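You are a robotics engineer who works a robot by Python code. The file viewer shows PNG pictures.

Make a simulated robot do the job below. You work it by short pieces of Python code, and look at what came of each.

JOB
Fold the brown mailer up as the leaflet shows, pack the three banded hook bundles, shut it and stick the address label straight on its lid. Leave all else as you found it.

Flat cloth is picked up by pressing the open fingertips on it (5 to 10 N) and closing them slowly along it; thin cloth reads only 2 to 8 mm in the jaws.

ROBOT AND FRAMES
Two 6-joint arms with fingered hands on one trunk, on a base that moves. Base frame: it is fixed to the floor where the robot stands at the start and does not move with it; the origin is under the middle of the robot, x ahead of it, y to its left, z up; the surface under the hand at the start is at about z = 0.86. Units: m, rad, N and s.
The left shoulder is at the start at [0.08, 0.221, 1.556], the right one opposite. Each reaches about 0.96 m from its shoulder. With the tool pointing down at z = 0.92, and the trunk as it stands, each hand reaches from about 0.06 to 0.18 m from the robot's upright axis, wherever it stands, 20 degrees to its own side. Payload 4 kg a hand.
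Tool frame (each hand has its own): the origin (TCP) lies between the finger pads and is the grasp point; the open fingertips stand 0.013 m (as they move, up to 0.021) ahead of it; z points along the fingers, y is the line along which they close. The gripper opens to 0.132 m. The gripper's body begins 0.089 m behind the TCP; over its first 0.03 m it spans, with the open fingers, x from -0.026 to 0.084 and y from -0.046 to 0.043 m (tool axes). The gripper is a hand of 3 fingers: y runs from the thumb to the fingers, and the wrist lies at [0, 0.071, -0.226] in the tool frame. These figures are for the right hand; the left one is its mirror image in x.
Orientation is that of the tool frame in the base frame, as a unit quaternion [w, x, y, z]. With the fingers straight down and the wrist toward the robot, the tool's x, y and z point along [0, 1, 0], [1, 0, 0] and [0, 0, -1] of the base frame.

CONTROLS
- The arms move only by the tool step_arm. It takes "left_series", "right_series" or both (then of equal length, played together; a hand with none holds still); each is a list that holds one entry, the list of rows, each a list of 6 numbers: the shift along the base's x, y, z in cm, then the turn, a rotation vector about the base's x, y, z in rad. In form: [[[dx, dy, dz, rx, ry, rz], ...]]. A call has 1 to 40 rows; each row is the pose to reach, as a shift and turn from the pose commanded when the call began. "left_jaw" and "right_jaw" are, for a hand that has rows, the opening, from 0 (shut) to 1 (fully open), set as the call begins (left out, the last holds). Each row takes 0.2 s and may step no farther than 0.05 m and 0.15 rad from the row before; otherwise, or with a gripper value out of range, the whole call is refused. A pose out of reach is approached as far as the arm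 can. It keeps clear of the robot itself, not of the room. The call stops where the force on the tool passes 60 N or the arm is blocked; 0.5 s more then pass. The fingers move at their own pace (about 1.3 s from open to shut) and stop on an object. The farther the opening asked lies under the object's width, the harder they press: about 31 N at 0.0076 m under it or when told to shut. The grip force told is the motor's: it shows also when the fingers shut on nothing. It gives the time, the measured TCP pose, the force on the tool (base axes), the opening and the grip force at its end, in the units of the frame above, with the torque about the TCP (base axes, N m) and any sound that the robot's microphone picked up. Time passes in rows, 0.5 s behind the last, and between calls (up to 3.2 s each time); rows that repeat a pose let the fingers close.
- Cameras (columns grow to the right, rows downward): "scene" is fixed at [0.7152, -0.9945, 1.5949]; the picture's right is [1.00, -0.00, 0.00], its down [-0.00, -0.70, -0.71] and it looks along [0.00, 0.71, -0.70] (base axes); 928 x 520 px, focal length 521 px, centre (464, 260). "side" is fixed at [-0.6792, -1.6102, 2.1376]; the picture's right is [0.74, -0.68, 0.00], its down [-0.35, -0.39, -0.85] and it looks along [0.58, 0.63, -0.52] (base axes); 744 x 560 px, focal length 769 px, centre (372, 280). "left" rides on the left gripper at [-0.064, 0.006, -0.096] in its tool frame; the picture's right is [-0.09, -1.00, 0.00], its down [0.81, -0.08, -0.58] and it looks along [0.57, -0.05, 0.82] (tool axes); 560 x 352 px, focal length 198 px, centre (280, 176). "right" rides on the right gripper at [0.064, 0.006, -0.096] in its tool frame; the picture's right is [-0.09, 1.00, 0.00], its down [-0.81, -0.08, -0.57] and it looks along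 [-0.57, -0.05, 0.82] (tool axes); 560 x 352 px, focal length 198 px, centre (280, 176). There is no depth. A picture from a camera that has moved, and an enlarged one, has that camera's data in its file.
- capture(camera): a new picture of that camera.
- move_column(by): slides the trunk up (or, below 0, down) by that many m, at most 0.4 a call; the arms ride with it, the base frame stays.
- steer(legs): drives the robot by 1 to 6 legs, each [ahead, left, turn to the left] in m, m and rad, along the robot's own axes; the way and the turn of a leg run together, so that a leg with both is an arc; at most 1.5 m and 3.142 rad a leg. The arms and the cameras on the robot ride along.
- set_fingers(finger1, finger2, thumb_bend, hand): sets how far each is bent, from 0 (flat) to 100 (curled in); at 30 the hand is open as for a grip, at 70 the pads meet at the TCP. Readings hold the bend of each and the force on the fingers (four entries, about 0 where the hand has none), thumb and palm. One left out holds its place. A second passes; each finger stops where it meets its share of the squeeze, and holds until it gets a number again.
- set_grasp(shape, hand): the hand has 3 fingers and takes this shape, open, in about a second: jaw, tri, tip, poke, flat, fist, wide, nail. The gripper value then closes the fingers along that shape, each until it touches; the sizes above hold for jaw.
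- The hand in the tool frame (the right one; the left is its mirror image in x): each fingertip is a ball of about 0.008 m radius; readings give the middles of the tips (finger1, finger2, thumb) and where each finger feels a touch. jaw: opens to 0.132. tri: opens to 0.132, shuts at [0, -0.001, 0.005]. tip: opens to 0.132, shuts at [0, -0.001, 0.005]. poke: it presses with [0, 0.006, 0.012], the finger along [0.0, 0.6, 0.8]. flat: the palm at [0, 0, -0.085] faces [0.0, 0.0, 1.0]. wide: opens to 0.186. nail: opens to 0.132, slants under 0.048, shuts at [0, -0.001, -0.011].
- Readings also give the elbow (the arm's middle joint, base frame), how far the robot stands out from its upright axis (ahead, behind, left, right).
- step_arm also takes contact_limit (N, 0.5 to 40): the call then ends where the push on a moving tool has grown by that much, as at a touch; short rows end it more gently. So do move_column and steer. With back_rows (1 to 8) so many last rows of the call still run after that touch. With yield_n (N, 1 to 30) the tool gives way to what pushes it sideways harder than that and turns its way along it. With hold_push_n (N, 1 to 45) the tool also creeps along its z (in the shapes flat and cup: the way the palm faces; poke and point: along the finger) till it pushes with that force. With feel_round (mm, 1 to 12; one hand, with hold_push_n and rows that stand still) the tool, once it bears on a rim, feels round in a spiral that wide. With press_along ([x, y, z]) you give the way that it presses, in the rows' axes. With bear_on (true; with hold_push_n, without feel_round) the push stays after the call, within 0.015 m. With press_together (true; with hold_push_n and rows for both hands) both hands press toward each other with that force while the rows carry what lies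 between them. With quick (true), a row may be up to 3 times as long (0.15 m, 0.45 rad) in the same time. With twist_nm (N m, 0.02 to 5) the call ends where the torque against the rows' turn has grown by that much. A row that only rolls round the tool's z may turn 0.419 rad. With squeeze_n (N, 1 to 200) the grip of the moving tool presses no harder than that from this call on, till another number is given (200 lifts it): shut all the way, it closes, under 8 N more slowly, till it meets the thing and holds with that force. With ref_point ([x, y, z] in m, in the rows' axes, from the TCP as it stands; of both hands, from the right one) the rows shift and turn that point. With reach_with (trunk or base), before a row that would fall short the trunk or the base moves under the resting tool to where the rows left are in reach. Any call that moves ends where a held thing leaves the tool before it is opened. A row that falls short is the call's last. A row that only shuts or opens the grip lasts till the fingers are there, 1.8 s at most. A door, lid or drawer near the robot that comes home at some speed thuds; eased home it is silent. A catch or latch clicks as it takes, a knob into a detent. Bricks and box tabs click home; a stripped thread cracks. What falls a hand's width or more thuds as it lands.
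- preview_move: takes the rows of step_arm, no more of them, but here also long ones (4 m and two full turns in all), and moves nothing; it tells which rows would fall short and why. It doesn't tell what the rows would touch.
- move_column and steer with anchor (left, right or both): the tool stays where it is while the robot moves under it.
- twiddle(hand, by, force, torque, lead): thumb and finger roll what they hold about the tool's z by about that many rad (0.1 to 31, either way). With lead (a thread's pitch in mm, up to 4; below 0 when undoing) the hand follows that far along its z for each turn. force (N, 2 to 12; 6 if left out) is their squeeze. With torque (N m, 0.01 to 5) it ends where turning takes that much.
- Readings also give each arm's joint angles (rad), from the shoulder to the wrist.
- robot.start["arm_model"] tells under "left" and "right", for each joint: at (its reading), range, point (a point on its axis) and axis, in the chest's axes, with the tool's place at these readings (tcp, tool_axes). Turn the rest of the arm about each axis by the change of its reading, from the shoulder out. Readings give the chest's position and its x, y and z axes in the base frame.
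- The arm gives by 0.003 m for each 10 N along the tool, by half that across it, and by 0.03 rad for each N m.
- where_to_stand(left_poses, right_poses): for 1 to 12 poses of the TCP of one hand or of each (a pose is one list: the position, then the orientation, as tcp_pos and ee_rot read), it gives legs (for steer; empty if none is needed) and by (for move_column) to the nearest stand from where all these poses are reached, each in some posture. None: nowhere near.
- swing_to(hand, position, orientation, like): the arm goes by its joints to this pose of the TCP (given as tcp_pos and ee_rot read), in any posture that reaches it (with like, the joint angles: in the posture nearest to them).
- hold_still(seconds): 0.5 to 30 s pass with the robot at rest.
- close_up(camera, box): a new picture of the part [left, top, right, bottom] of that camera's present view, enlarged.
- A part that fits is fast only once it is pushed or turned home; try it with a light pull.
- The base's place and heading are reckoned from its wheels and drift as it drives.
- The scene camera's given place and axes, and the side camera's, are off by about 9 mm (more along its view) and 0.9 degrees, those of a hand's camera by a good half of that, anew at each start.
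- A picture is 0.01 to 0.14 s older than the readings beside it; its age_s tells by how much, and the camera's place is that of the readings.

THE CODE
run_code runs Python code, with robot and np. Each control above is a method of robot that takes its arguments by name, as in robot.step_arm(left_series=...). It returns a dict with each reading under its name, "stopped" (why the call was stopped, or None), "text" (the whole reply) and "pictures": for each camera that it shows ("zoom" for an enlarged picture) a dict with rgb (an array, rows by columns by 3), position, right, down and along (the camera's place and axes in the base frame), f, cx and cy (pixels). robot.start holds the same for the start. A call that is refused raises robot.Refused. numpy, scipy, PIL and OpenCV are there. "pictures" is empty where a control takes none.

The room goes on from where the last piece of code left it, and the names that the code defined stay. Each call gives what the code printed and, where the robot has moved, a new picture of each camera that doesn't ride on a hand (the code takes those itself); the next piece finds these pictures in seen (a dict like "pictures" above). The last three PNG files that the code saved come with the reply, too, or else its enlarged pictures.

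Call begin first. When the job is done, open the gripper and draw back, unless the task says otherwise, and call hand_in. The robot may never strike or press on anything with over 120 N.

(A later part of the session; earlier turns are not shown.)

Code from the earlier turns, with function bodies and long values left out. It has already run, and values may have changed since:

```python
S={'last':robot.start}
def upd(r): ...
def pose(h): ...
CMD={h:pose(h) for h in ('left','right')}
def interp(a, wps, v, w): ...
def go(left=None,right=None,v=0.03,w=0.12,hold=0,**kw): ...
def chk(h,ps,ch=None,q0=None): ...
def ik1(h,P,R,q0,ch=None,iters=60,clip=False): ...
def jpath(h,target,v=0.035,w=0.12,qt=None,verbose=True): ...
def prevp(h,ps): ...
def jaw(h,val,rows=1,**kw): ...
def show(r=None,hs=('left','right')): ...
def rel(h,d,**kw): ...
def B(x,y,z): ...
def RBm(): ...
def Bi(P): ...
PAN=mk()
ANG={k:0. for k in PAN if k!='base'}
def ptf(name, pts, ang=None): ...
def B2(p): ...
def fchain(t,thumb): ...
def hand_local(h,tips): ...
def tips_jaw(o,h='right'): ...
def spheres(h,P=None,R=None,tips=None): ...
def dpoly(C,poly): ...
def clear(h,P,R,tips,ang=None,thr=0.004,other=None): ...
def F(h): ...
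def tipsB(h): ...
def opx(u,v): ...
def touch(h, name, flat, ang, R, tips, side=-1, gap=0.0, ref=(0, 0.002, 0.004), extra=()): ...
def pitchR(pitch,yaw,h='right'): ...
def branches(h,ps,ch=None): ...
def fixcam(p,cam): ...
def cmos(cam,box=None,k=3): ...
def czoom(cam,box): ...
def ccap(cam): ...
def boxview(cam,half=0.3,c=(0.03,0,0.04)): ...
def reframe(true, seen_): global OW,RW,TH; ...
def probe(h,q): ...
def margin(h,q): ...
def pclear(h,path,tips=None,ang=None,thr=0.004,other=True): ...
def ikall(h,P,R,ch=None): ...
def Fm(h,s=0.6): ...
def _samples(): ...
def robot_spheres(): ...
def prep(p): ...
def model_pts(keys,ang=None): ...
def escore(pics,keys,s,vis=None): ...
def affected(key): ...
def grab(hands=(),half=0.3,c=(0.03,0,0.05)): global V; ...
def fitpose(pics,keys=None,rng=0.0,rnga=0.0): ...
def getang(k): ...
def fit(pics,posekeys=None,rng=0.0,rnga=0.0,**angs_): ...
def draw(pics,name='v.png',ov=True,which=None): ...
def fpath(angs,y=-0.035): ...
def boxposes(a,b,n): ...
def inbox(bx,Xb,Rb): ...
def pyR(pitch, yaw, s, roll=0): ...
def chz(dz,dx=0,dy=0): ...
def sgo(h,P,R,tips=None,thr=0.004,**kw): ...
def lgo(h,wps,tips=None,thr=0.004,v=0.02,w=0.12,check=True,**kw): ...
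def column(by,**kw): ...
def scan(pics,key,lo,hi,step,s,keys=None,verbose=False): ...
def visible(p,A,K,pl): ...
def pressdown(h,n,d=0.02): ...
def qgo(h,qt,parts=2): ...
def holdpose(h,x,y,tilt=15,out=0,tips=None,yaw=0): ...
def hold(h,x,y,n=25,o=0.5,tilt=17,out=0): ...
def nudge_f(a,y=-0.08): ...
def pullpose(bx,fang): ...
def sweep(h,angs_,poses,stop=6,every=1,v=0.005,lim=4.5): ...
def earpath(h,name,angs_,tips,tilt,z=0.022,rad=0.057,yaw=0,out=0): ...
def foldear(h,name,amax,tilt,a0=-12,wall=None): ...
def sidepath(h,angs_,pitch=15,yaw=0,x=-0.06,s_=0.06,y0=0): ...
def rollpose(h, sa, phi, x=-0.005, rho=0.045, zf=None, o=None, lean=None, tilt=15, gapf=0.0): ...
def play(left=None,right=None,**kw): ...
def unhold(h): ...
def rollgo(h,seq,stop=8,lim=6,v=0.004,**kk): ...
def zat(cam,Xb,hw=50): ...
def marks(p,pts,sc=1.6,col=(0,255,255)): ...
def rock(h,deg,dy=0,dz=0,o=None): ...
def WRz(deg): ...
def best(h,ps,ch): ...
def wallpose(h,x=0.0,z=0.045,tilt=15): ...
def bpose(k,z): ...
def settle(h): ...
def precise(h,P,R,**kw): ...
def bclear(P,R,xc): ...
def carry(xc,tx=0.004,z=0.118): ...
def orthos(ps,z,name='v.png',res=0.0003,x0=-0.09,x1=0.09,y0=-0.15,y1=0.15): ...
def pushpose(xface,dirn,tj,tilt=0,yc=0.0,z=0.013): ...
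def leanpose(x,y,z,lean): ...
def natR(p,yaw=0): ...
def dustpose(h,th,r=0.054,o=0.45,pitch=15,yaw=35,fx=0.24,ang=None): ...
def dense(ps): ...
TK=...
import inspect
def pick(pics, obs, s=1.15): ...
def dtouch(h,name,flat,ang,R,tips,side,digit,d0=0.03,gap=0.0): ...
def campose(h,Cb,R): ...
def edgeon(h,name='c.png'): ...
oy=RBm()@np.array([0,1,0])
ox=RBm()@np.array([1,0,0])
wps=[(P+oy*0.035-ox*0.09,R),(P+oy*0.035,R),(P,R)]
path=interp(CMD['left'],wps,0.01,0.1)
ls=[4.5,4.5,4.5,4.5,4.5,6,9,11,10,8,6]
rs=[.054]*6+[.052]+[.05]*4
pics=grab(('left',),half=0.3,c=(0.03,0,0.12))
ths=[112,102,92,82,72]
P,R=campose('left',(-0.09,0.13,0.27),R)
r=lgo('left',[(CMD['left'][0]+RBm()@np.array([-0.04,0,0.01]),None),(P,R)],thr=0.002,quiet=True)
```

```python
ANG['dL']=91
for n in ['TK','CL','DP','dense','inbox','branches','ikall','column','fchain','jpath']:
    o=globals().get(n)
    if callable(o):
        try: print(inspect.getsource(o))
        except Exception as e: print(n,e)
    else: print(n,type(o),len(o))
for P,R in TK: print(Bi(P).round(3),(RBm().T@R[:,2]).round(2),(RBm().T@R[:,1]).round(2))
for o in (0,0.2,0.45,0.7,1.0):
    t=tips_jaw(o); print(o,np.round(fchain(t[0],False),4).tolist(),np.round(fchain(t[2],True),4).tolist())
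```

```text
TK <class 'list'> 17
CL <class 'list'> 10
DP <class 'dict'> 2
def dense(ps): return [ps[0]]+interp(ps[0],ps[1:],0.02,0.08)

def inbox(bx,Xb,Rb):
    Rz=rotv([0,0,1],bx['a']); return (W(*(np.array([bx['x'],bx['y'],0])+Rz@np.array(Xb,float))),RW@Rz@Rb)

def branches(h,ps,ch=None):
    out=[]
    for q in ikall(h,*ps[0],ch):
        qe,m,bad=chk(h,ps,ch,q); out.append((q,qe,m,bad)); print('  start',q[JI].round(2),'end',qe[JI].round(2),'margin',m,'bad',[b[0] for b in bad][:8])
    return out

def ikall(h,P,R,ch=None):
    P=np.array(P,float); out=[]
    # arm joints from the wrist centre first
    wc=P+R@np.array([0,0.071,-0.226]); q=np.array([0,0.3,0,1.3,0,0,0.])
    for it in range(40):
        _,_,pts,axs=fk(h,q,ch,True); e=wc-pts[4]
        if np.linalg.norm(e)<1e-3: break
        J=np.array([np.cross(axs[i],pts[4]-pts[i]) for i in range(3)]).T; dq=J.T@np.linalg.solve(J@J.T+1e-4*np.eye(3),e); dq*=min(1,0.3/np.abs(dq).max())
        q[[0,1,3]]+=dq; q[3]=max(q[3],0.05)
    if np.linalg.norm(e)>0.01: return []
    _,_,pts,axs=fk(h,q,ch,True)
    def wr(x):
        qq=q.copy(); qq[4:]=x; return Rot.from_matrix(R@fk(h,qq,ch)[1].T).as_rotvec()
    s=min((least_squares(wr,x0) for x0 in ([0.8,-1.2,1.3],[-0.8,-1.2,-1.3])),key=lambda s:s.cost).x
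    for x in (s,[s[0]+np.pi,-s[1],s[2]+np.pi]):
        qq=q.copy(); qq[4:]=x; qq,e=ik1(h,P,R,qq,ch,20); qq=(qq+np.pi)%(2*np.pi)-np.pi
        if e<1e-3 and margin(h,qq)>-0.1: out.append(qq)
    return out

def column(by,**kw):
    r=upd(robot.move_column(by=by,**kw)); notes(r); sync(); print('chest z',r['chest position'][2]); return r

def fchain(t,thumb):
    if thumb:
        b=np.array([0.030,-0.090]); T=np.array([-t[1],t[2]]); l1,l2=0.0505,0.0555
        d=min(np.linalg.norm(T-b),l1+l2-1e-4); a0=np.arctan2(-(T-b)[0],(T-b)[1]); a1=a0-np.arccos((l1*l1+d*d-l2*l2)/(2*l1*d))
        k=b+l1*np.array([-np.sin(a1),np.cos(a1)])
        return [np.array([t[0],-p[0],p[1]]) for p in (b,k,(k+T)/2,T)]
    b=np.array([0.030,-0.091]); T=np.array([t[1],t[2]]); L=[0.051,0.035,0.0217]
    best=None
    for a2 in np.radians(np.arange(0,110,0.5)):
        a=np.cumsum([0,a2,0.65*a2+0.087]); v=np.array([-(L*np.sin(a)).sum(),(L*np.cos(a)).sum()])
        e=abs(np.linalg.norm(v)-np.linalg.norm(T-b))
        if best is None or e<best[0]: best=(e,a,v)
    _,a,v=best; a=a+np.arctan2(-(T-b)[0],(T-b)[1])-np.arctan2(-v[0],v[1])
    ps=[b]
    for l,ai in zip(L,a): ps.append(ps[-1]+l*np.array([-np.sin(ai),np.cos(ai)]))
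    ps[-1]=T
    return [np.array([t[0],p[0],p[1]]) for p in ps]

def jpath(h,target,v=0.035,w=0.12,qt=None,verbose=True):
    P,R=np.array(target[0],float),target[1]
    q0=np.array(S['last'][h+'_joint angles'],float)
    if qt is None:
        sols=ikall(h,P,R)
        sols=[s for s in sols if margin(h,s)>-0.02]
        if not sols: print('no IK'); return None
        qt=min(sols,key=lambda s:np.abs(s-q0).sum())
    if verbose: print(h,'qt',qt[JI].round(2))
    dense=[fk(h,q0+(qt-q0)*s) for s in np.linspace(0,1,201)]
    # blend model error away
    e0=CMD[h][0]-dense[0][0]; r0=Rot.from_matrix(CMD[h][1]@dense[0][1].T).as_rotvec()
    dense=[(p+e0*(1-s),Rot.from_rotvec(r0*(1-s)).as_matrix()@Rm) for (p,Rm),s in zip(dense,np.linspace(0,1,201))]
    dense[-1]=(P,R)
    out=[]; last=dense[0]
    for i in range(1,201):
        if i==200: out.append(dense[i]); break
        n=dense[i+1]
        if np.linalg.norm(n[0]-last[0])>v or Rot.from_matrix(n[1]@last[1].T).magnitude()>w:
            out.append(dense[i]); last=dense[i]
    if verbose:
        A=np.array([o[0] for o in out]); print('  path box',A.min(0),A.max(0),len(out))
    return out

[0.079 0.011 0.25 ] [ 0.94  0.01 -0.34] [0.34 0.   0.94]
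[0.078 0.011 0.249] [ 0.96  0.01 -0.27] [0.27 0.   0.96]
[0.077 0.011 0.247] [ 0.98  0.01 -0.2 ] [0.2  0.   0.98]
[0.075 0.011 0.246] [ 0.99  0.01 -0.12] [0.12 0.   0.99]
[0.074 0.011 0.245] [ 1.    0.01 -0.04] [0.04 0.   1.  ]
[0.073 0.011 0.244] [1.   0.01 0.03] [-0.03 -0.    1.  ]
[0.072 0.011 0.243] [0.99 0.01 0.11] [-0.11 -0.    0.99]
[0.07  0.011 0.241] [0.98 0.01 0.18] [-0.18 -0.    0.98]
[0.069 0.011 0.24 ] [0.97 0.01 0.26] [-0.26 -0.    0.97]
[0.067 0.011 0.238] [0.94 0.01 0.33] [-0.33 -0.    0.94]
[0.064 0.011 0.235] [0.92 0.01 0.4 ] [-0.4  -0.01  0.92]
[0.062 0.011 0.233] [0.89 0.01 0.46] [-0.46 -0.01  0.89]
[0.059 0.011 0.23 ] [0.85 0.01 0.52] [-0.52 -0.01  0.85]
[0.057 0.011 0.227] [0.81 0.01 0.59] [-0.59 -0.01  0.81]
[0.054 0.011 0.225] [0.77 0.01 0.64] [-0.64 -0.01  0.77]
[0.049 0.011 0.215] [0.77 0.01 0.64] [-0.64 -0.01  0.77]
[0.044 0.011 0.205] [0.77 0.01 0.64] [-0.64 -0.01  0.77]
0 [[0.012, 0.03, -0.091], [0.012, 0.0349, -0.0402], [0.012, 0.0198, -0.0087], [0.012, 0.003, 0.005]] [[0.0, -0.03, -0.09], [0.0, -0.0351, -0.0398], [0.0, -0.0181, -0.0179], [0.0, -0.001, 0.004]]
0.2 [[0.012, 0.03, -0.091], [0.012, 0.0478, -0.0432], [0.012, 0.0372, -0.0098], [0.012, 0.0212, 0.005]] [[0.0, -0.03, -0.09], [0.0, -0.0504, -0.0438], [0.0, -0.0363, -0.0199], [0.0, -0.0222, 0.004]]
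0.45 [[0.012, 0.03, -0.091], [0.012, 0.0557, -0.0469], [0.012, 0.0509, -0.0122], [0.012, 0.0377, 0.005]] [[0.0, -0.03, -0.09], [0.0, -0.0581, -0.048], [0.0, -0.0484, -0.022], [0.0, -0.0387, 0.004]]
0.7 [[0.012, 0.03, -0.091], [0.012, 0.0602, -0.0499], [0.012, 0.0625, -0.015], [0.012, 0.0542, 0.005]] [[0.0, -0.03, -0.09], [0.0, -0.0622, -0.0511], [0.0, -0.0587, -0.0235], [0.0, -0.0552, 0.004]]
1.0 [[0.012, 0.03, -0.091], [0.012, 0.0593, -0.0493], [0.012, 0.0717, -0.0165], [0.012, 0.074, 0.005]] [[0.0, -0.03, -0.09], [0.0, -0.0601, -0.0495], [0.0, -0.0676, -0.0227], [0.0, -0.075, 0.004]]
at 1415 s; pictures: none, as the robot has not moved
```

```python
def dmin(h,P,R,tips,digit,name,ang):
    c,rr,nm=hand_local(h,tips); m_=np.array([k.startswith(digit) for k in nm]); pl=B2(ptf(name,PAN[name][0],ang))
    d=dpoly(c[m_]@R.T+P,pl)-rr[m_]-0.0015; i=d.argmin(); return d[i],np.array(nm)[m_][i]
def tuckpose(h,th,o,u=0.128,y=0.02,lid=None,pmax=-40):
    a=dict(tuck=th,lid=ANG['lid'] if lid is None else lid); tips=tips_jaw(o,h)
    X=B2(ptf('lid',[(0.1515+u,y,0.0102)],a))[0]
    def at(p): R=natR(p); return X-R@np.array(tips[2]),R
    p=45
    while p>pmax and dmin(h,*at(p),tips,'f','tuck',a)[0]>0: p-=0.25
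    P,R=at(p); return P,R,p,dmin(h,P,R,tips,'f','tuck',a),dmin(h,P,R,tips,'th','tuck',a)
for th in (0,10,20,30,40,50,60,70,80):
  for o in (0.5,0.45,0.4,0.35):
    P,R,p,d1,d2=tuckpose('left',th,o); t=tips_jaw(o,'left'); ft=P+R@((np.array(t[0])+t[1])/2); Hh=B2(ptf('tuck',[(0.301,0.02),(0.401,0.02)],dict(tuck=th))); r_=(ft-Hh[0])@(Hh[1]-Hh[0])/0.1
    print(th,o,'pitch',p,Bi(P).round(3),'r',round(r_,3),round(d1[0]*1e3,1),d1[1],round(d2[0]*1e3,1))
```

```text
0 0.5 pitch 22.0 [0.081 0.02  0.245] r 0.055 -0.2 f1b 13.8
0 0.45 pitch 29.5 [0.085 0.02  0.24 ] r 0.044 -0.1 f1b 13.8
0 0.4 pitch 35.0 [0.086 0.02  0.236] r 0.034 -0.2 f2b 13.8
0 0.35 pitch 45 [0.089 0.02  0.23 ] r 0.022 -0.3 f2a 13.8
10 0.5 pitch 11.25 [0.073 0.02  0.246] r 0.057 -0.0 f2b 13.8
10 0.45 pitch 20.0 [0.078 0.02  0.242] r 0.046 -0.2 f1b 13.8
10 0.4 pitch 25.75 [0.081 0.02  0.238] r 0.036 -0.0 f2b 13.8
10 0.35 pitch 34.5 [0.084 0.02  0.233] r 0.024 -0.1 f2a 13.8
20 0.5 pitch 2.5 [0.067 0.02  0.247] r 0.059 -0.0 f2c 13.8
20 0.45 pitch 9.75 [0.072 0.02  0.243] r 0.048 -0.1 f1b 13.8
20 0.4 pitch 16.75 [0.075 0.02  0.239] r 0.038 -0.1 f2b 13.8
20 0.35 pitch 22.0 [0.077 0.02  0.236] r 0.029 -0.0 f2b 13.8
30 0.5 pitch -7.25 [0.06  0.02  0.246] r 0.062 -0.1 f1c 13.8
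30 0.45 pitch -1.25 [0.064 0.02  0.243] r 0.052 -0.0 f1b 13.8
30 0.4 pitch 6.0 [0.069 0.02  0.24 ] r 0.042 -0.2 f2b 13.8
30 0.35 pitch 11.5 [0.072 0.02  0.237] r 0.032 -0.3 f2b 13.8
40 0.5 pitch -17.5 [0.053 0.02  0.243] r 0.066 -0.0 f1c 13.8
40 0.45 pitch -12.5 [0.057 0.02  0.241] r 0.057 -0.1 f2c 13.8
40 0.4 pitch -5.75 [0.061 0.02  0.239] r 0.047 -0.1 f2b 13.8
40 0.35 pitch 1.75 [0.066 0.02  0.237] r 0.036 -0.1 f2b 13.8
50 0.5 pitch -28.5 [0.045 0.02  0.239] r 0.07 -0.0 f1c 13.8
50 0.45 pitch -23.0 [0.05  0.02  0.238] r 0.061 -0.1 f2c 13.8
50 0.4 pitch -18.75 [0.054 0.02  0.237] r 0.052 -0.2 f2b 13.8
50 0.35 pitch -9.75 [0.06  0.02  0.235] r 0.041 -0.1 f1b 13.8
60 0.5 pitch -40.0 [0.039 0.02  0.234] r 0.075 0.5 f2c 13.8
60 0.45 pitch -34.25 [0.044 0.02  0.234] r 0.066 -0.0 f2c 13.8
60 0.4 pitch -29.25 [0.048 0.02  0.233] r 0.057 -0.1 f2c 13.8
60 0.35 pitch -22.75 [0.053 0.02  0.232] r 0.047 -0.2 f1b 13.8
70 0.5 pitch -40.0 [0.039 0.02  0.234] r 0.073 10.6 f1c 13.7
70 0.45 pitch -40.0 [0.041 0.02  0.231] r 0.067 5.5 f1c 13.7
70 0.4 pitch -40.0 [0.043 0.02  0.229] r 0.062 0.5 f2c 13.7
70 0.35 pitch -36.0 [0.047 0.02  0.228] r 0.053 -0.1 f2c 13.7
80 0.5 pitch -40.0 [0.039 0.02  0.234] r 0.068 21.8 f1c 12.9
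80 0.45 pitch -40.0 [0.041 0.02  0.231] r 0.063 16.7 f2c 12.9
80 0.4 pitch -40.0 [0.043 0.02  0.229] r 0.058 12.1 f2c 12.9
80 0.35 pitch -40.0 [0.045 0.02  0.226] r 0.053 7.5 f1c 12.9
at 1415 s; pictures: none, as the robot has not moved
```

```python
def tuck2(h,th,o,pitch,r=0.053,y=0.02,lid=None):
    a=dict(tuck=th,lid=ANG['lid'] if lid is None else lid); tips=tips_jaw(o,h); R=natR(pitch)
    return dtouch(h,'tuck',(0.301+r,y),a,R,tips,-1,'f'),R
TS=[(0,.45),(10,.45),(20,.45),(30,.45),(40,.4),(50,.4),(60,.35),(70,.35)]
TP=[tuckpose('left',t,o)[:2] for t,o in TS]+[tuck2('left',t,0.35,-37) for t in (80,90,98,105)]
TS+=[(80,.35),(90,.35),(98,.35),(105,.35)]
for (t,o),(P,R) in zip(TS,TP): print(t,o,Bi(P).round(3),clear('left',P,R,tips_jaw(o,'left'),dict(tuck=t),0.012,spheres('right')))
P,R=TP[0]; AP=[(P-R[:,2]*0.11+R[:,1]*0.03,R),(P+R[:,1]*0.03,R),(P,R)]
print(np.round(S['last']['left_joint angles'],2))
branches('left',dense(AP+TP))
print(pclear('left',dense(AP),tips_jaw(0.9,'left'),thr=0.006))
```

```text
0 0.45 [0.085 0.02  0.24 ] {'lid': ('thc', 0.2), 'tuck': ('f1b', -0.1)}
10 0.45 [0.078 0.02  0.242] {'lid': ('thc', 0.2), 'tuck': ('f1b', -0.2)}
20 0.45 [0.072 0.02  0.243] {'lid': ('thc', 0.2), 'tuck': ('f1b', -0.1)}
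30 0.45 [0.064 0.02  0.243] {'lid': ('thc', 0.2), 'tuck': ('f1b', -0.0)}
40 0.4 [0.061 0.02  0.239] {'lid': ('thc', 0.2), 'tuck': ('f2b', -0.1)}
50 0.4 [0.054 0.02  0.237] {'lid': ('thc', 0.2), 'tuck': ('f2b', -0.2)}
60 0.35 [0.053 0.02  0.232] {'lid': ('thc', 0.2), 'tuck': ('f1b', -0.2)}
70 0.35 [0.047 0.02  0.228] {'lid': ('thc', 0.2), 'tuck': ('f2c', -0.1)}
80 0.35 [0.043 0.02  0.217] {'lid': ('thc', 3.9), 'tuck': ('f1c', 0.0)}
90 0.35 [0.04  0.02  0.207] {'lid': ('thc', 6.7), 'tuck': ('f1c', 0.0)}
98 0.35 [0.04  0.02  0.199] {'f': ('wrist', 10.1), 'lid': ('thc', 7.5), 'tuck': ('f1c', 0.0)}
105 0.35 [0.04  0.02  0.193] {'f': ('wrist', 3.6), 'lid': ('thc', 7.3), 'tuck': ('f1c', 0.0)}
[-0.07 -0.34  0.    2.    1.15 -0.73  0.55]
  start [-0.53  0.24  2.17 -0.19 -2.09  0.38] end [-0.56  0.01  1.28 -1.92 -0.57  2.01] margin -0.08 bad []
  start [-0.53  0.24  2.17  2.95  2.09 -2.77] end [-0.56  0.01  1.28  1.22  0.57 -1.13] margin -0.14 bad []
[(6, {'lid': ('thc', 0.0)})]
at 1415 s; pictures: none, as the robot has not moved
```

```python
TP=TP[:8]+[tuck2('left',t,0.35,p,r=r_) for t,p,r_ in ((80,-35,.052),(90,-33,.05),(98,-31,.048),(105,-29,.047))]
for (t,o),(P,R) in list(zip(TS,TP))[7:]: print(t,o,Bi(P).round(3),clear('left',P,R,tips_jaw(o,'left'),dict(tuck=t),0.025,spheres('right')))
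P,R=TP[0]; R1=natR(12)
AP=[(B(-0.02,0.04,0.265),R1),(B(0.06,0.02,0.262),natR(18)),(P+RBm()@np.array([0,0,0.015]),R),(P,R)]
br=branches('left',dense(AP+TP))
print(pclear('left',dense(AP),tips_jaw(0.9,'left'),thr=0.008))
for P_,R_ in AP: print(ik1('left',P_,R_,br[0][0],None)[0].round(2))
path=jpath('left',AP[0],qt=br[0][0]); print(pclear('left',path,tips_jaw(0.45,'left'),thr=0.02))
```

```text
70 0.35 [0.047 0.02  0.228] {'lid': ('thc', 0.2), 'tuck': ('f2c', -0.1)}
80 0.35 [0.043 0.02  0.216] {'lid': ('thc', 4.9), 'tuck': ('f2c', 0.0)}
90 0.35 [0.041 0.02  0.206] {'lid': ('thc', 7.4), 'tuck': ('f2c', 0.0)}
98 0.35 [0.042 0.02  0.199] {'f': ('wrist', 23.4), 'lid': ('thc', 8.1), 'tuck': ('f1c', 0.0)}
105 0.35 [0.042 0.02  0.193] {'f': ('wrist', 22.1), 'lid': ('thc', 9.1), 'tuck': ('f1c', 0.0)}
  start [-0.57 -0.1   2.2  -0.33 -1.52  0.47] end [-0.57 -0.04  1.43 -1.49 -0.53  1.59] margin 0.19 bad []
  start [-0.57 -0.1   2.2   2.82  1.52 -2.67] end [-0.57 -0.04  1.43  1.66  0.53 -1.55] margin -0.14 bad []
[]
[-0.57 -0.1   0.    2.2  -0.33 -1.52  0.47]
[-0.5   0.15  0.    1.97 -0.24 -1.61  0.4 ]
[-0.44  0.3   0.    1.84 -0.15 -1.82  0.35]
[-0.44  0.29  0.    1.82 -0.14 -1.78  0.36]
left qt [-0.57 -0.1   2.2  -0.33 -1.52  0.47]
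  path box [0.5668 0.1287 1.0475] [0.5864 0.2047 1.125 ] 14
[(0, {'dL': ('f1c', 15.3)}), (1, {'dL': ('f1c', 12.9)}), (2, {'dL': ('f2c', 14.4)})]
at 1415 s; pictures: none, as the robot has not moved
```

```python
prevp('left',path); r=play(left=path,quiet=True); jaw('left',0.9,rows=3,squeeze_n=200); settle('left')
r=lgo('left',AP[:3],thr=0.004,v=0.012,quiet=True,contact_limit=3); settle('left')
print(Bi(pose('left')[0]),F('left'),tipsB('left'))
pics=grab(('left',),half=0.22,c=(0.04,0,0.2)); fit(pics,[],lid=4); draw(pics,'v.png',True)
```

```text
left every row is in reach
[0.0844 0.0216 0.2562] [-0.2707  0.356  -0.1   ] [[0.1216 0.0102 0.3118]
 [0.1215 0.0328 0.3121]
 [0.054  0.0219 0.1936]]
{'x': 0.1259, 'y': -0.0722, 'a': -0.0214} {'f': 85.0, 'b': 86.0, 'lid': 5.5, 'eFL': 90, 'eBL': 90, 'sL': 89, 'qL': 90, 'rL': 90, 'dL': 91, 'eFR': 90, 'eBR': 90, 'sR': 89, 'qR': 90, 'rR': 90, 'dR': 90}
at 1426 s; pictures: scene, side, v.png
```

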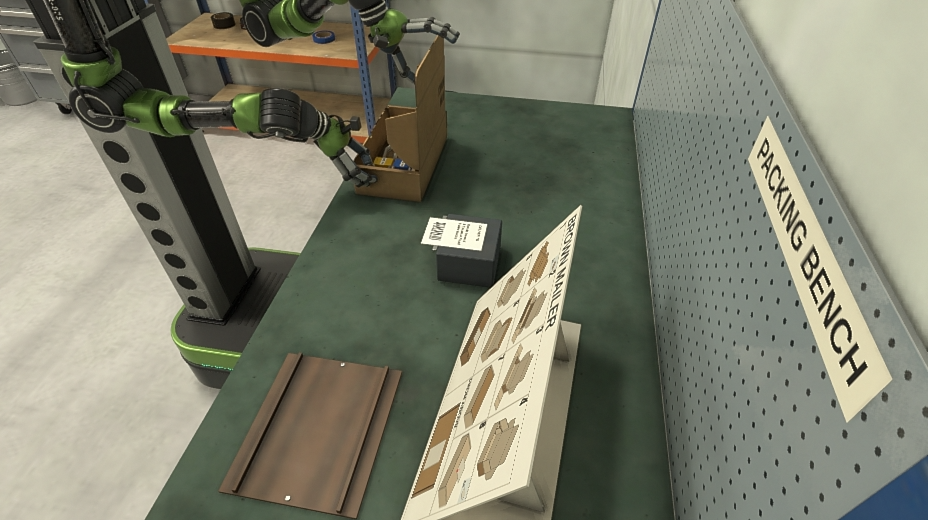

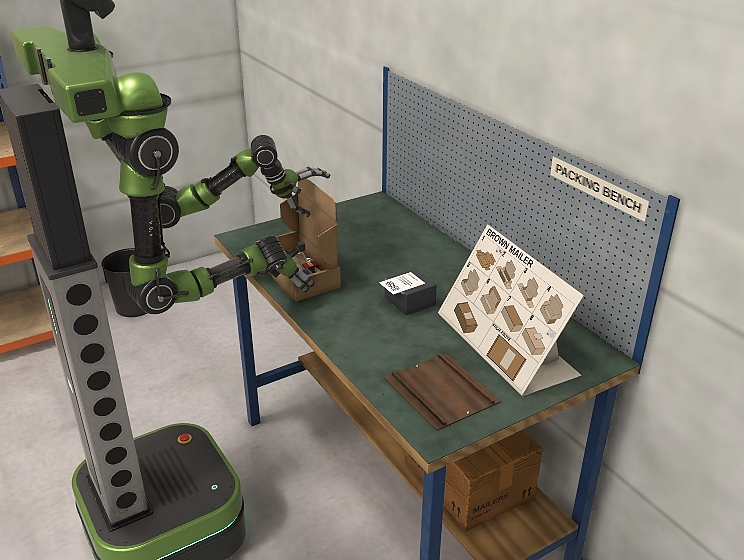

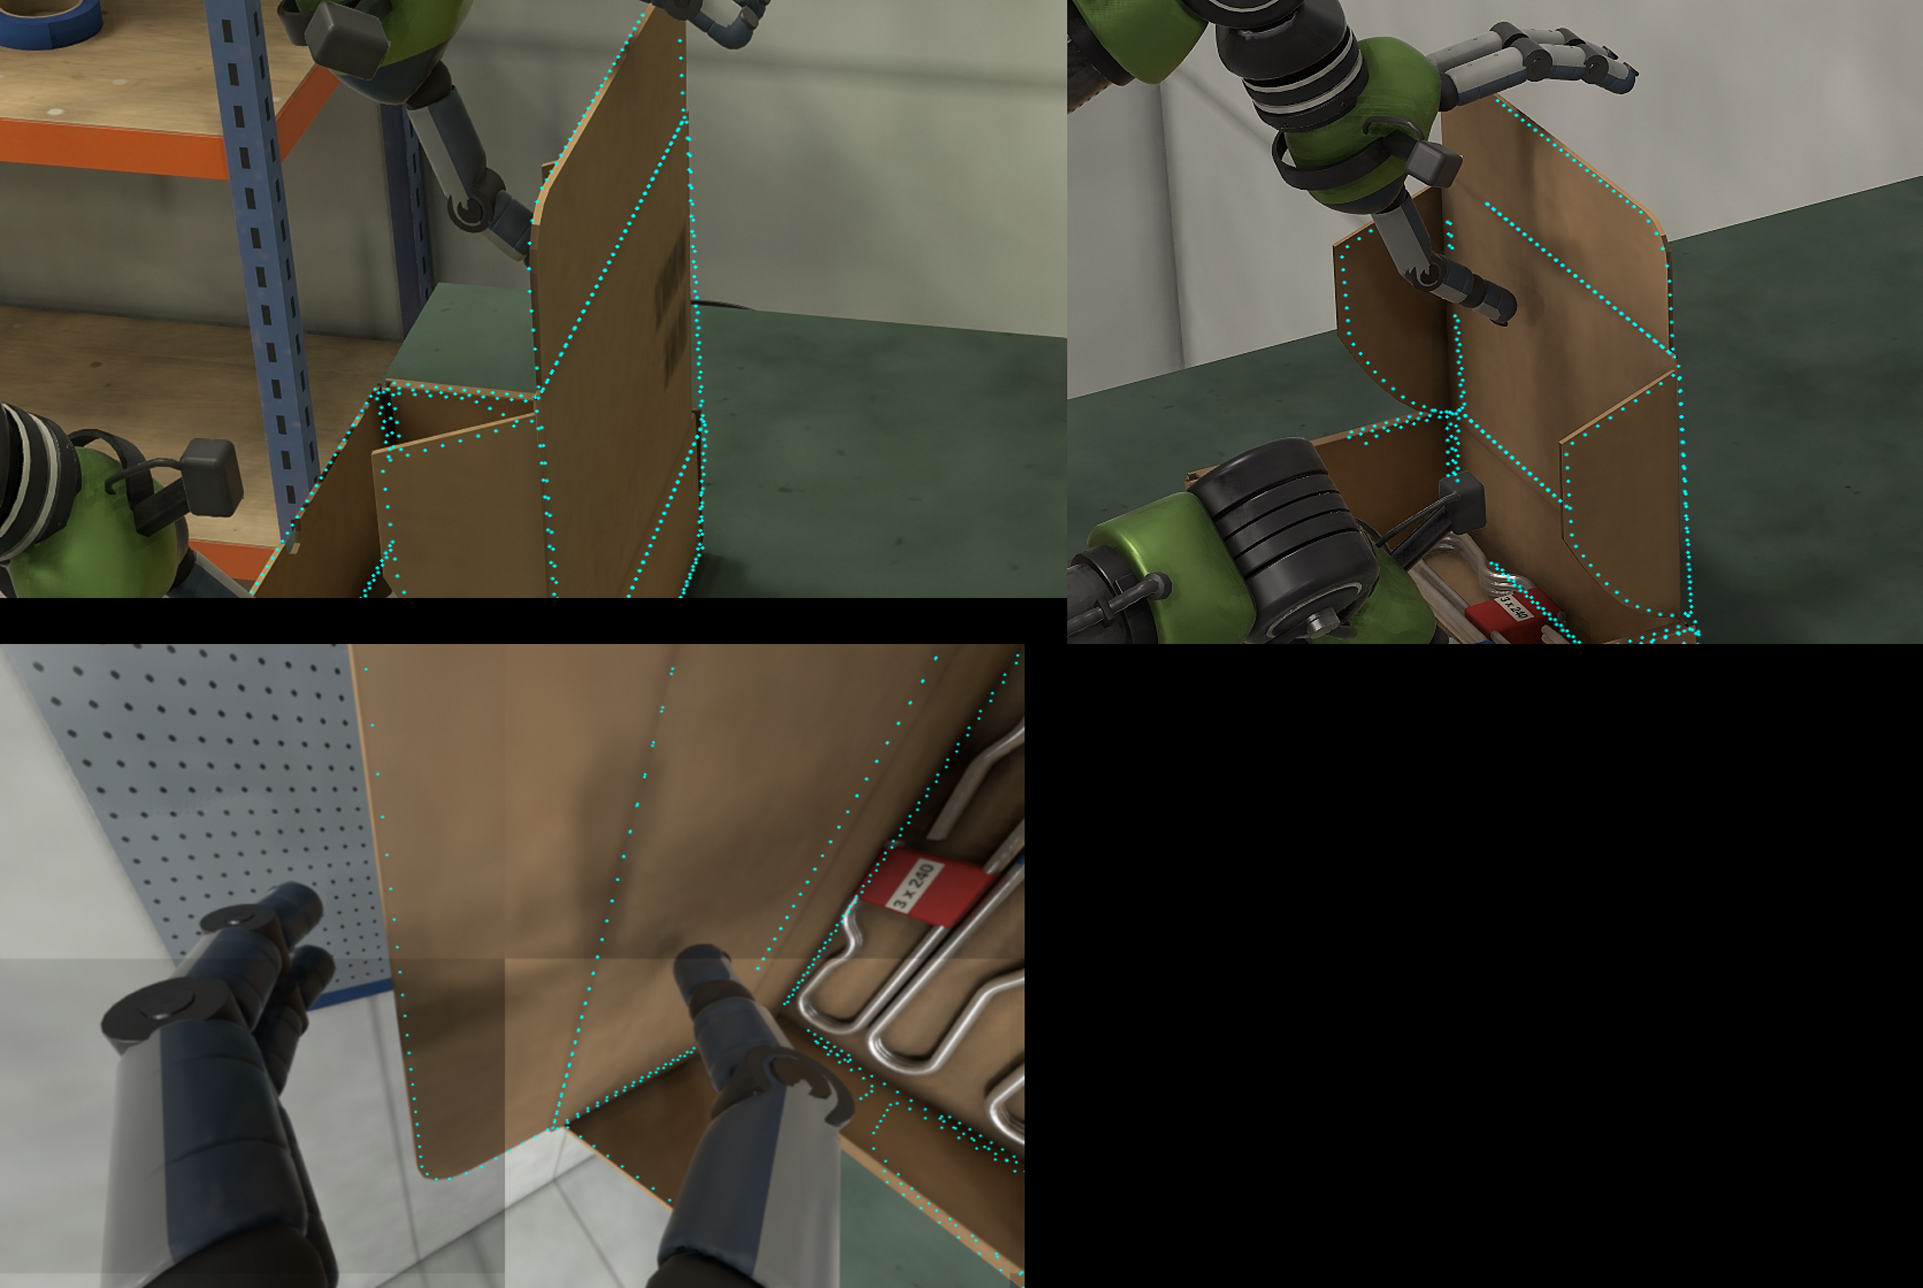

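```python
dz=np.array([0,0,0.002])
P,R=TP[0]
go(left=(P+dz*2.5-RBm()@np.array([0.002,0,0]),R),v=0.005,quiet=True); r=jaw('left',0.47,rows=4); print(F('left'),r['left_finger forces'],r['left_touch'])
def tstep(i,off=dz,lim=10):
    t,o=TS[i]; P,R=TP[i]; path=interp(CMD['left'],[(P+off,R)],0.004,0.06)
    kw={'lj':o} if abs(o-S.get('o',0))>0.01 else {}; S['o']=o
    r=play(left=path+[path[-1]]*2,quiet=True,contact_limit=lim,**kw); print(t,F('left').round(1),r['left_finger forces'],r['left_opening'],'R',F('right').round(1),r['stopped']); return not r['stopped']
S['o']=0.47
for i in (1,2,3,4):
    if not tstep(i): break
pics=grab(('left',),half=0.22,c=(0.04,0,0.2)); fit(pics,[],lid=(-8,15),tuck=(15,60)); draw(pics,'v.png',True)
```

```text
[-1.1365  0.0909  0.    ] [0.0, 0.1, 0.1, 0.0, 0.6, 0.1] [None, None, [0.0002, -0.0359, 0.0119]]
10 [-2.5 -0.4  5.5] [3.7, 3.7, 0.0, 0.0, 4.7, 0.0] 0.0511 R [3.9 0.9 7. ] None
20 [-2.6  1.9  5.1] [1.6, 1.8, 0.1, 0.0, 5.4, 0.0] 0.0563 R [ 2.7 -0.4  7.8] None
30 [-3.6  2.7  3.7] [2.2, 2.3, 0.0, 0.0, 7.4, 0.0] 0.0583 R [ 2.2 -0.3  8.2] None
  >> stopped in row 4 (left hand): the force on the tool changed by as much as was asked; the commanded pose now lies on the row's line, as far along as the tool got
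40 [-0.6  1.   5.6] [2.7, 2.5, 0.0, 0.0, 3.2, 0.1] 0.0409 R [-0.3 -0.3  2.6] stopped in row 4 (left hand): the force on the tool changed by as much as was asked; the commanded pose now lies on the row's line, as far along as the tool got
{'x': 0.1259, 'y': -0.0722, 'a': -0.0214} {'f': 85.0, 'b': 86.0, 'lid': 4.5, 'tuck': 30.0, 'eFL': 90, 'eBL': 90, 'sL': 89, 'qL': 90, 'rL': 90, 'dL': 91, 'eFR': 90, 'eBR': 90, 'sR': 89, 'qR': 90, 'rR': 90, 'dR': 90}
at 1436 s; pictures: scene, side, v.png
```

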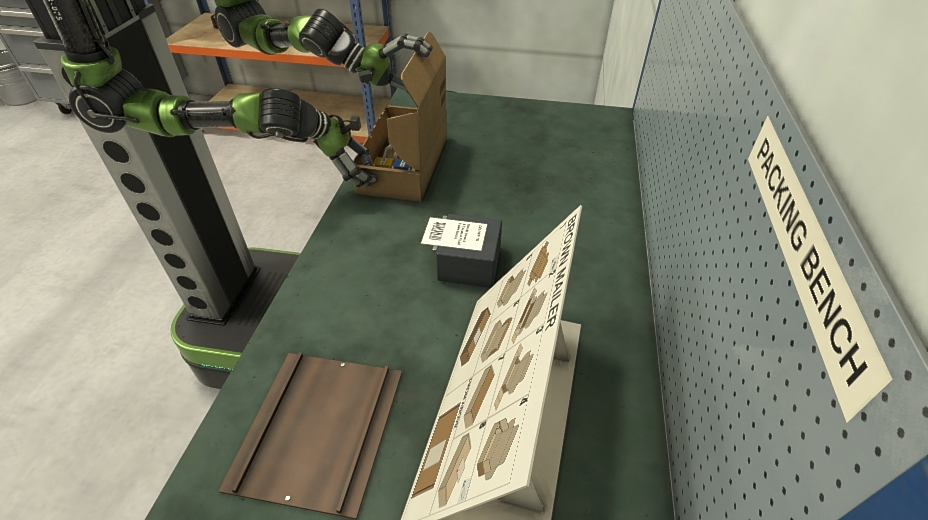

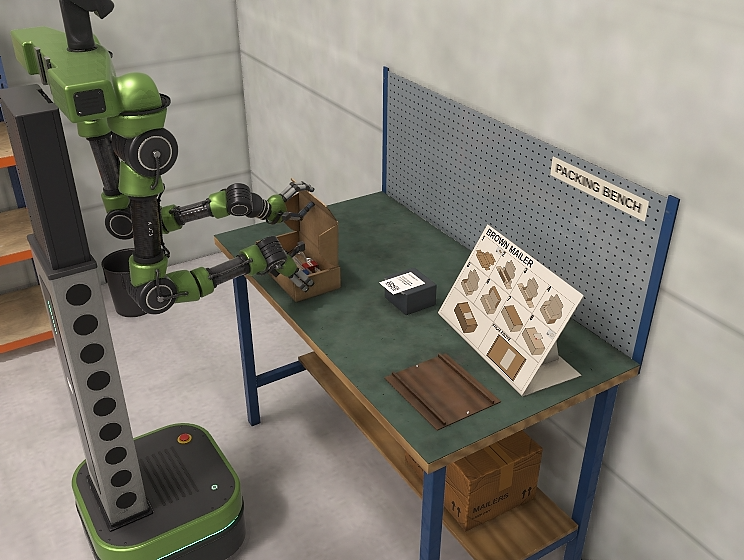

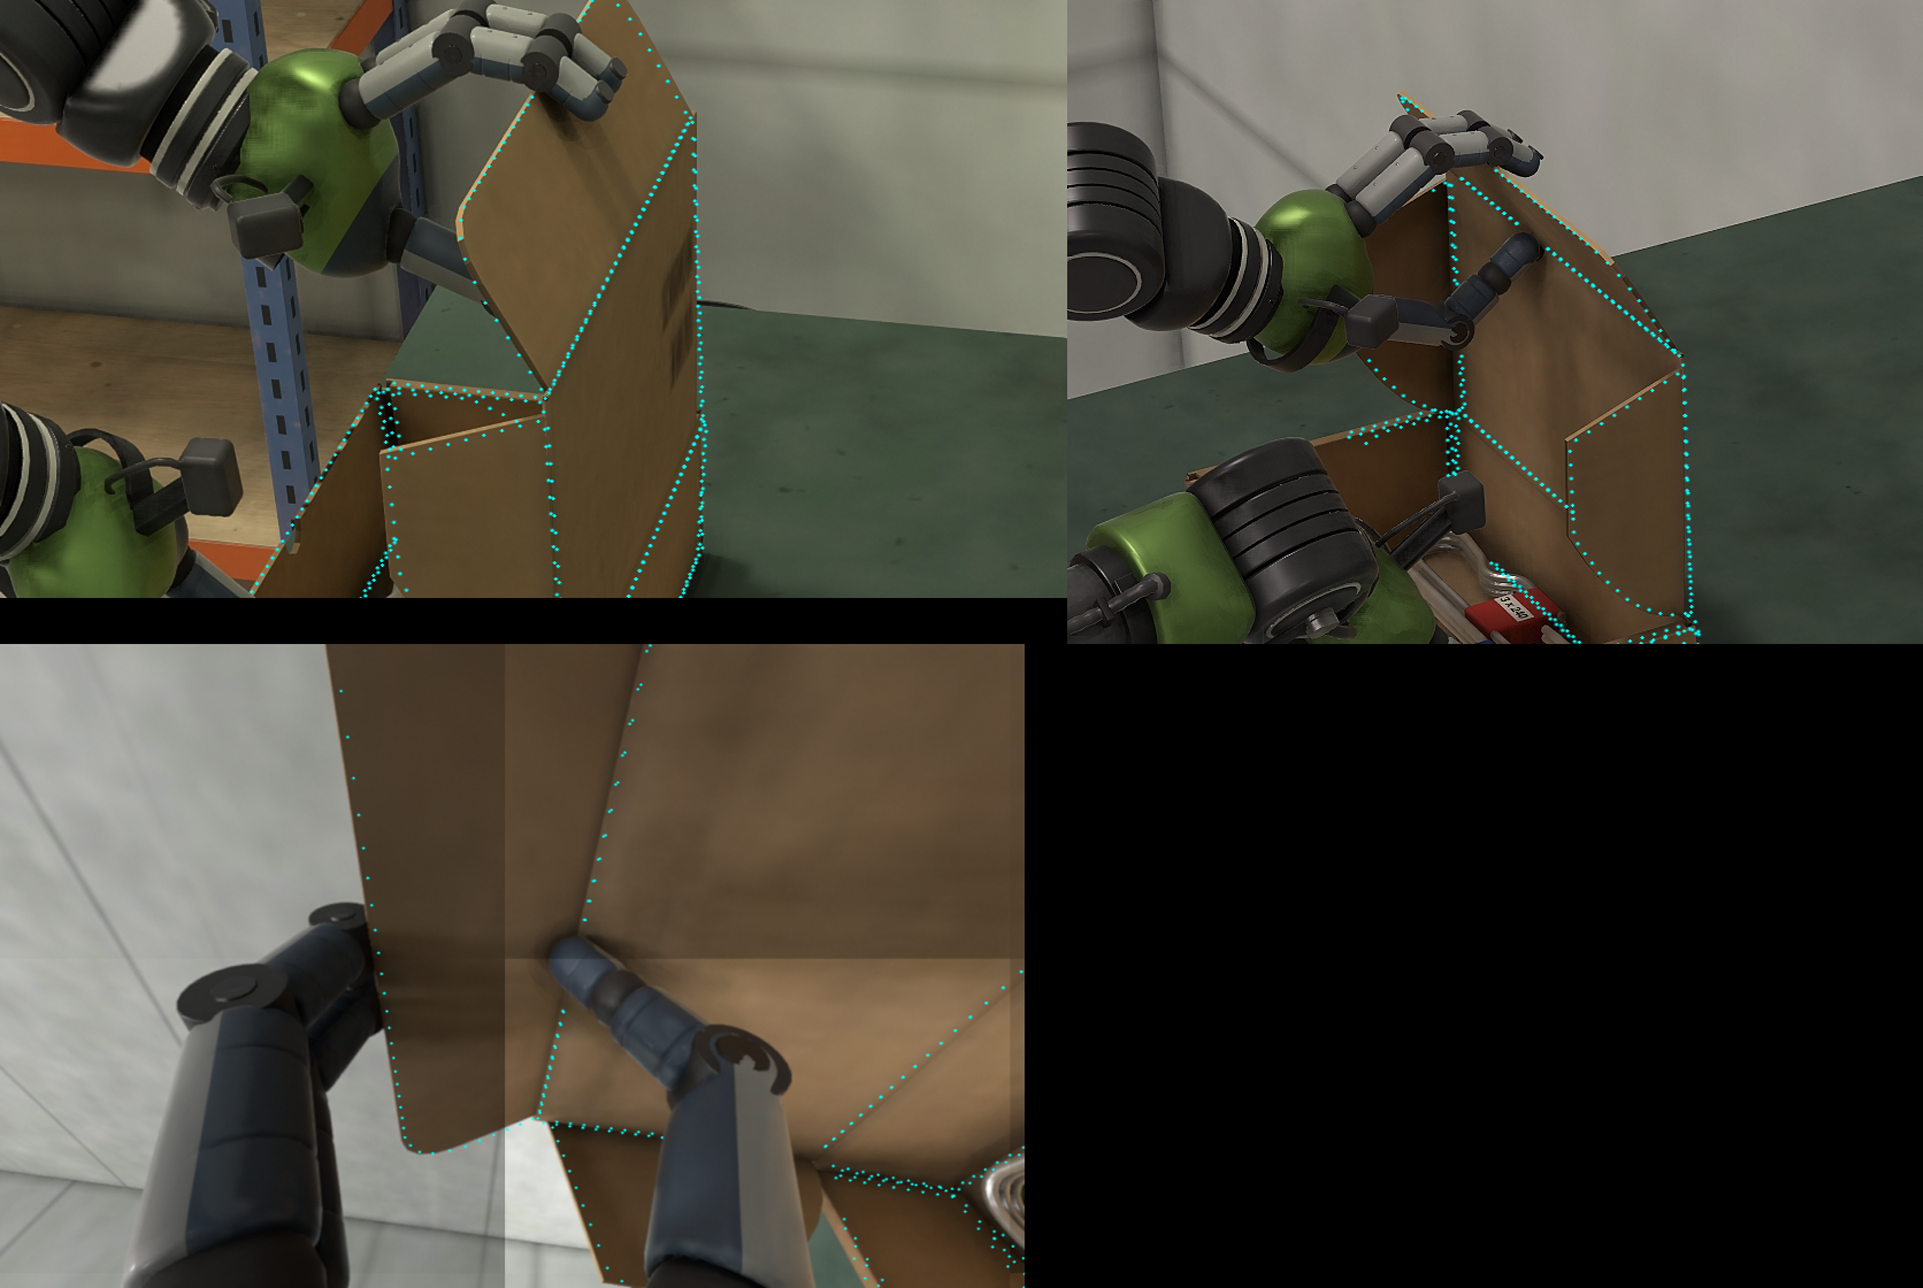

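```python
r=upd(robot.hold_still(seconds=0.5)); print(r['left_fingertips'],r['left_opening'],r['left_grip_force'],r['left_finger forces'],r['left_touch'],r['left_bend'],F('left'),F('right'))
print(Bi(pose('left')[0]),Bi(CMD['left'][0]),tipsB('left'),Bi(TP[4][0]), ptf('tuck',[(0.301,0),(0.369,0)]))
Rb=RBm().T@pose('left')[1]; print(np.degrees(np.arctan2(-Rb[2,2],Rb[0,2])))
```

```text
[[-0.0114, 0.0307, 0.0047], [0.012, 0.0302, 0.0051], [-0.0004, -0.0254, 0.0036]] 0.042 1.0 [2.2, 2.2, 0.0, 0.1, 4.6, 0.0] [[-0.0107, 0.0382, -0.0128], [0.0112, 0.0373, -0.0131], [-0.0005, -0.0262, 0.0131]] [56.0, 56.0, 58.0] [-2.6179  0.9308  5.3   ] [-1.1866  0.8955  1.6   ]
[0.0627 0.0182 0.2507] [0.0628 0.0182 0.2506] [[0.0646 0.0069 0.2817]
 [0.0649 0.0303 0.2812]
 [0.0686 0.0177 0.2257]] [0.0615 0.02   0.2392] [[0.0801 0.     0.2261]
 [0.0456 0.     0.2847]]
-5.266318262741479
at 1436 s; pictures: scene, side
```

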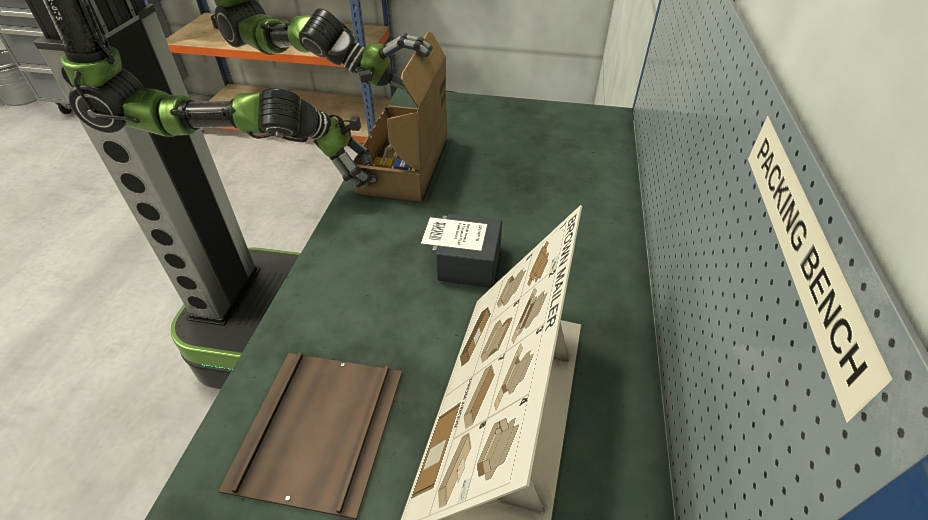

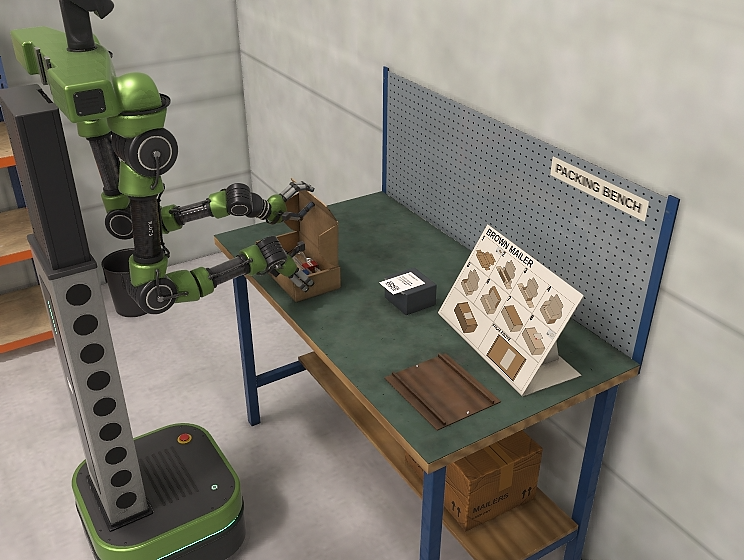

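```python
def tuckpose2(h,th,tips,u,y=0.02,lid=4.5,pmax=-38):
    a=dict(tuck=th,lid=lid); X=B2(ptf('lid',[(0.1515+u,y,0.0105)],a))[0]
    def at(p): R=natR(p); return X-R@np.array(tips[2]),R
    p=45
    while p>pmax and dmin(h,*at(p),tips,'f','tuck',a)[0]>0: p-=0.25
    P,R=at(p); return P,R,p
tips=S['last']['left_fingertips']; out=[]
for t,u in ((35,0.145),(42,0.142),(50,0.139),(58,0.136),(66,0.133)):
    P,R,p=tuckpose2('left',t,tips,u); out.append((t,P,R)); print(t,p,Bi(P).round(4),clear('left',P,R,tips,dict(tuck=t),0.005))
def tgo(t,P,R,lim=16):
    path=interp(CMD['left'],[(P,R)],0.003,0.05)
    r=play(left=path+[path[-1]]*2,quiet=True,contact_limit=lim); print(t,F('left').round(1),r['left_finger forces'],r['left_opening'],'R',F('right').round(1),r['stopped']); return not r['stopped']
for t,P,R in out:
    if not tgo(t,P,R): break
print(S['last']['left_fingertips'])
pics=grab(('left',),half=0.22,c=(0.04,0,0.2)); fit(pics,[],lid=(-8,15),tuck=(45,80)); draw(pics,'v.png',True)
```

```text
35 -4.75 [0.064  0.0204 0.2465] {'lid': ('thc', 0.5), 'tuck': ('f2b', -0.2)}
42 -9.25 [0.0621 0.0204 0.243 ] {'lid': ('thc', 0.5), 'tuck': ('f2b', -0.0)}
50 -15.25 [0.0596 0.0204 0.2391] {'lid': ('thc', 0.5), 'tuck': ('f2b', -0.0)}
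58 -21.5 [0.0571 0.0204 0.2348] {'lid': ('thc', 0.5), 'tuck': ('f2b', -0.2)}
66 -27.5 [0.0549 0.0204 0.2304] {'lid': ('thc', 0.5), 'tuck': ('f2b', -0.1)}
35 [-2.5 -2.2  5.9] [2.6, 2.6, 0.1, 0.0, 4.1, 0.0] 0.0461 R [-0.1  0.9  1.4] None
42 [-2.4 -3.4  7.5] [3.7, 3.2, 0.0, 0.0, 2.9, 0.0] 0.0473 R [0.3 1.4 2. ] None
50 [-2.  -2.2  7.1] [3.0, 2.8, 0.1, 0.0, 3.3, 0.0] 0.0476 R [0.3 2.  2.2] None
58 [-1.7 -1.8  6.8] [3.2, 2.8, 0.0, 0.0, 1.7, 0.1] 0.0475 R [-0.1  1.5  2.1] None
66 [-2.1 -1.6  6.5] [2.9, 2.6, 0.0, 0.1, 1.6, 0.0] 0.0476 R [-0.4  1.2  2.3] None
[[-0.0119, 0.0349, 0.0059], [0.0118, 0.035, 0.0048], [-0.0003, -0.0289, 0.0045]]
{'x': 0.1259, 'y': -0.0722, 'a': -0.0214} {'f': 85.0, 'b': 86.0, 'lid': 2.5, 'tuck': 61.5, 'eFL': 90, 'eBL': 90, 'sL': 89, 'qL': 90, 'rL': 90, 'dL': 91, 'eFR': 90, 'eBR': 90, 'sR': 89, 'qR': 90, 'rR': 90, 'dR': 90}
at 1442 s; pictures: scene, side, v.png
```

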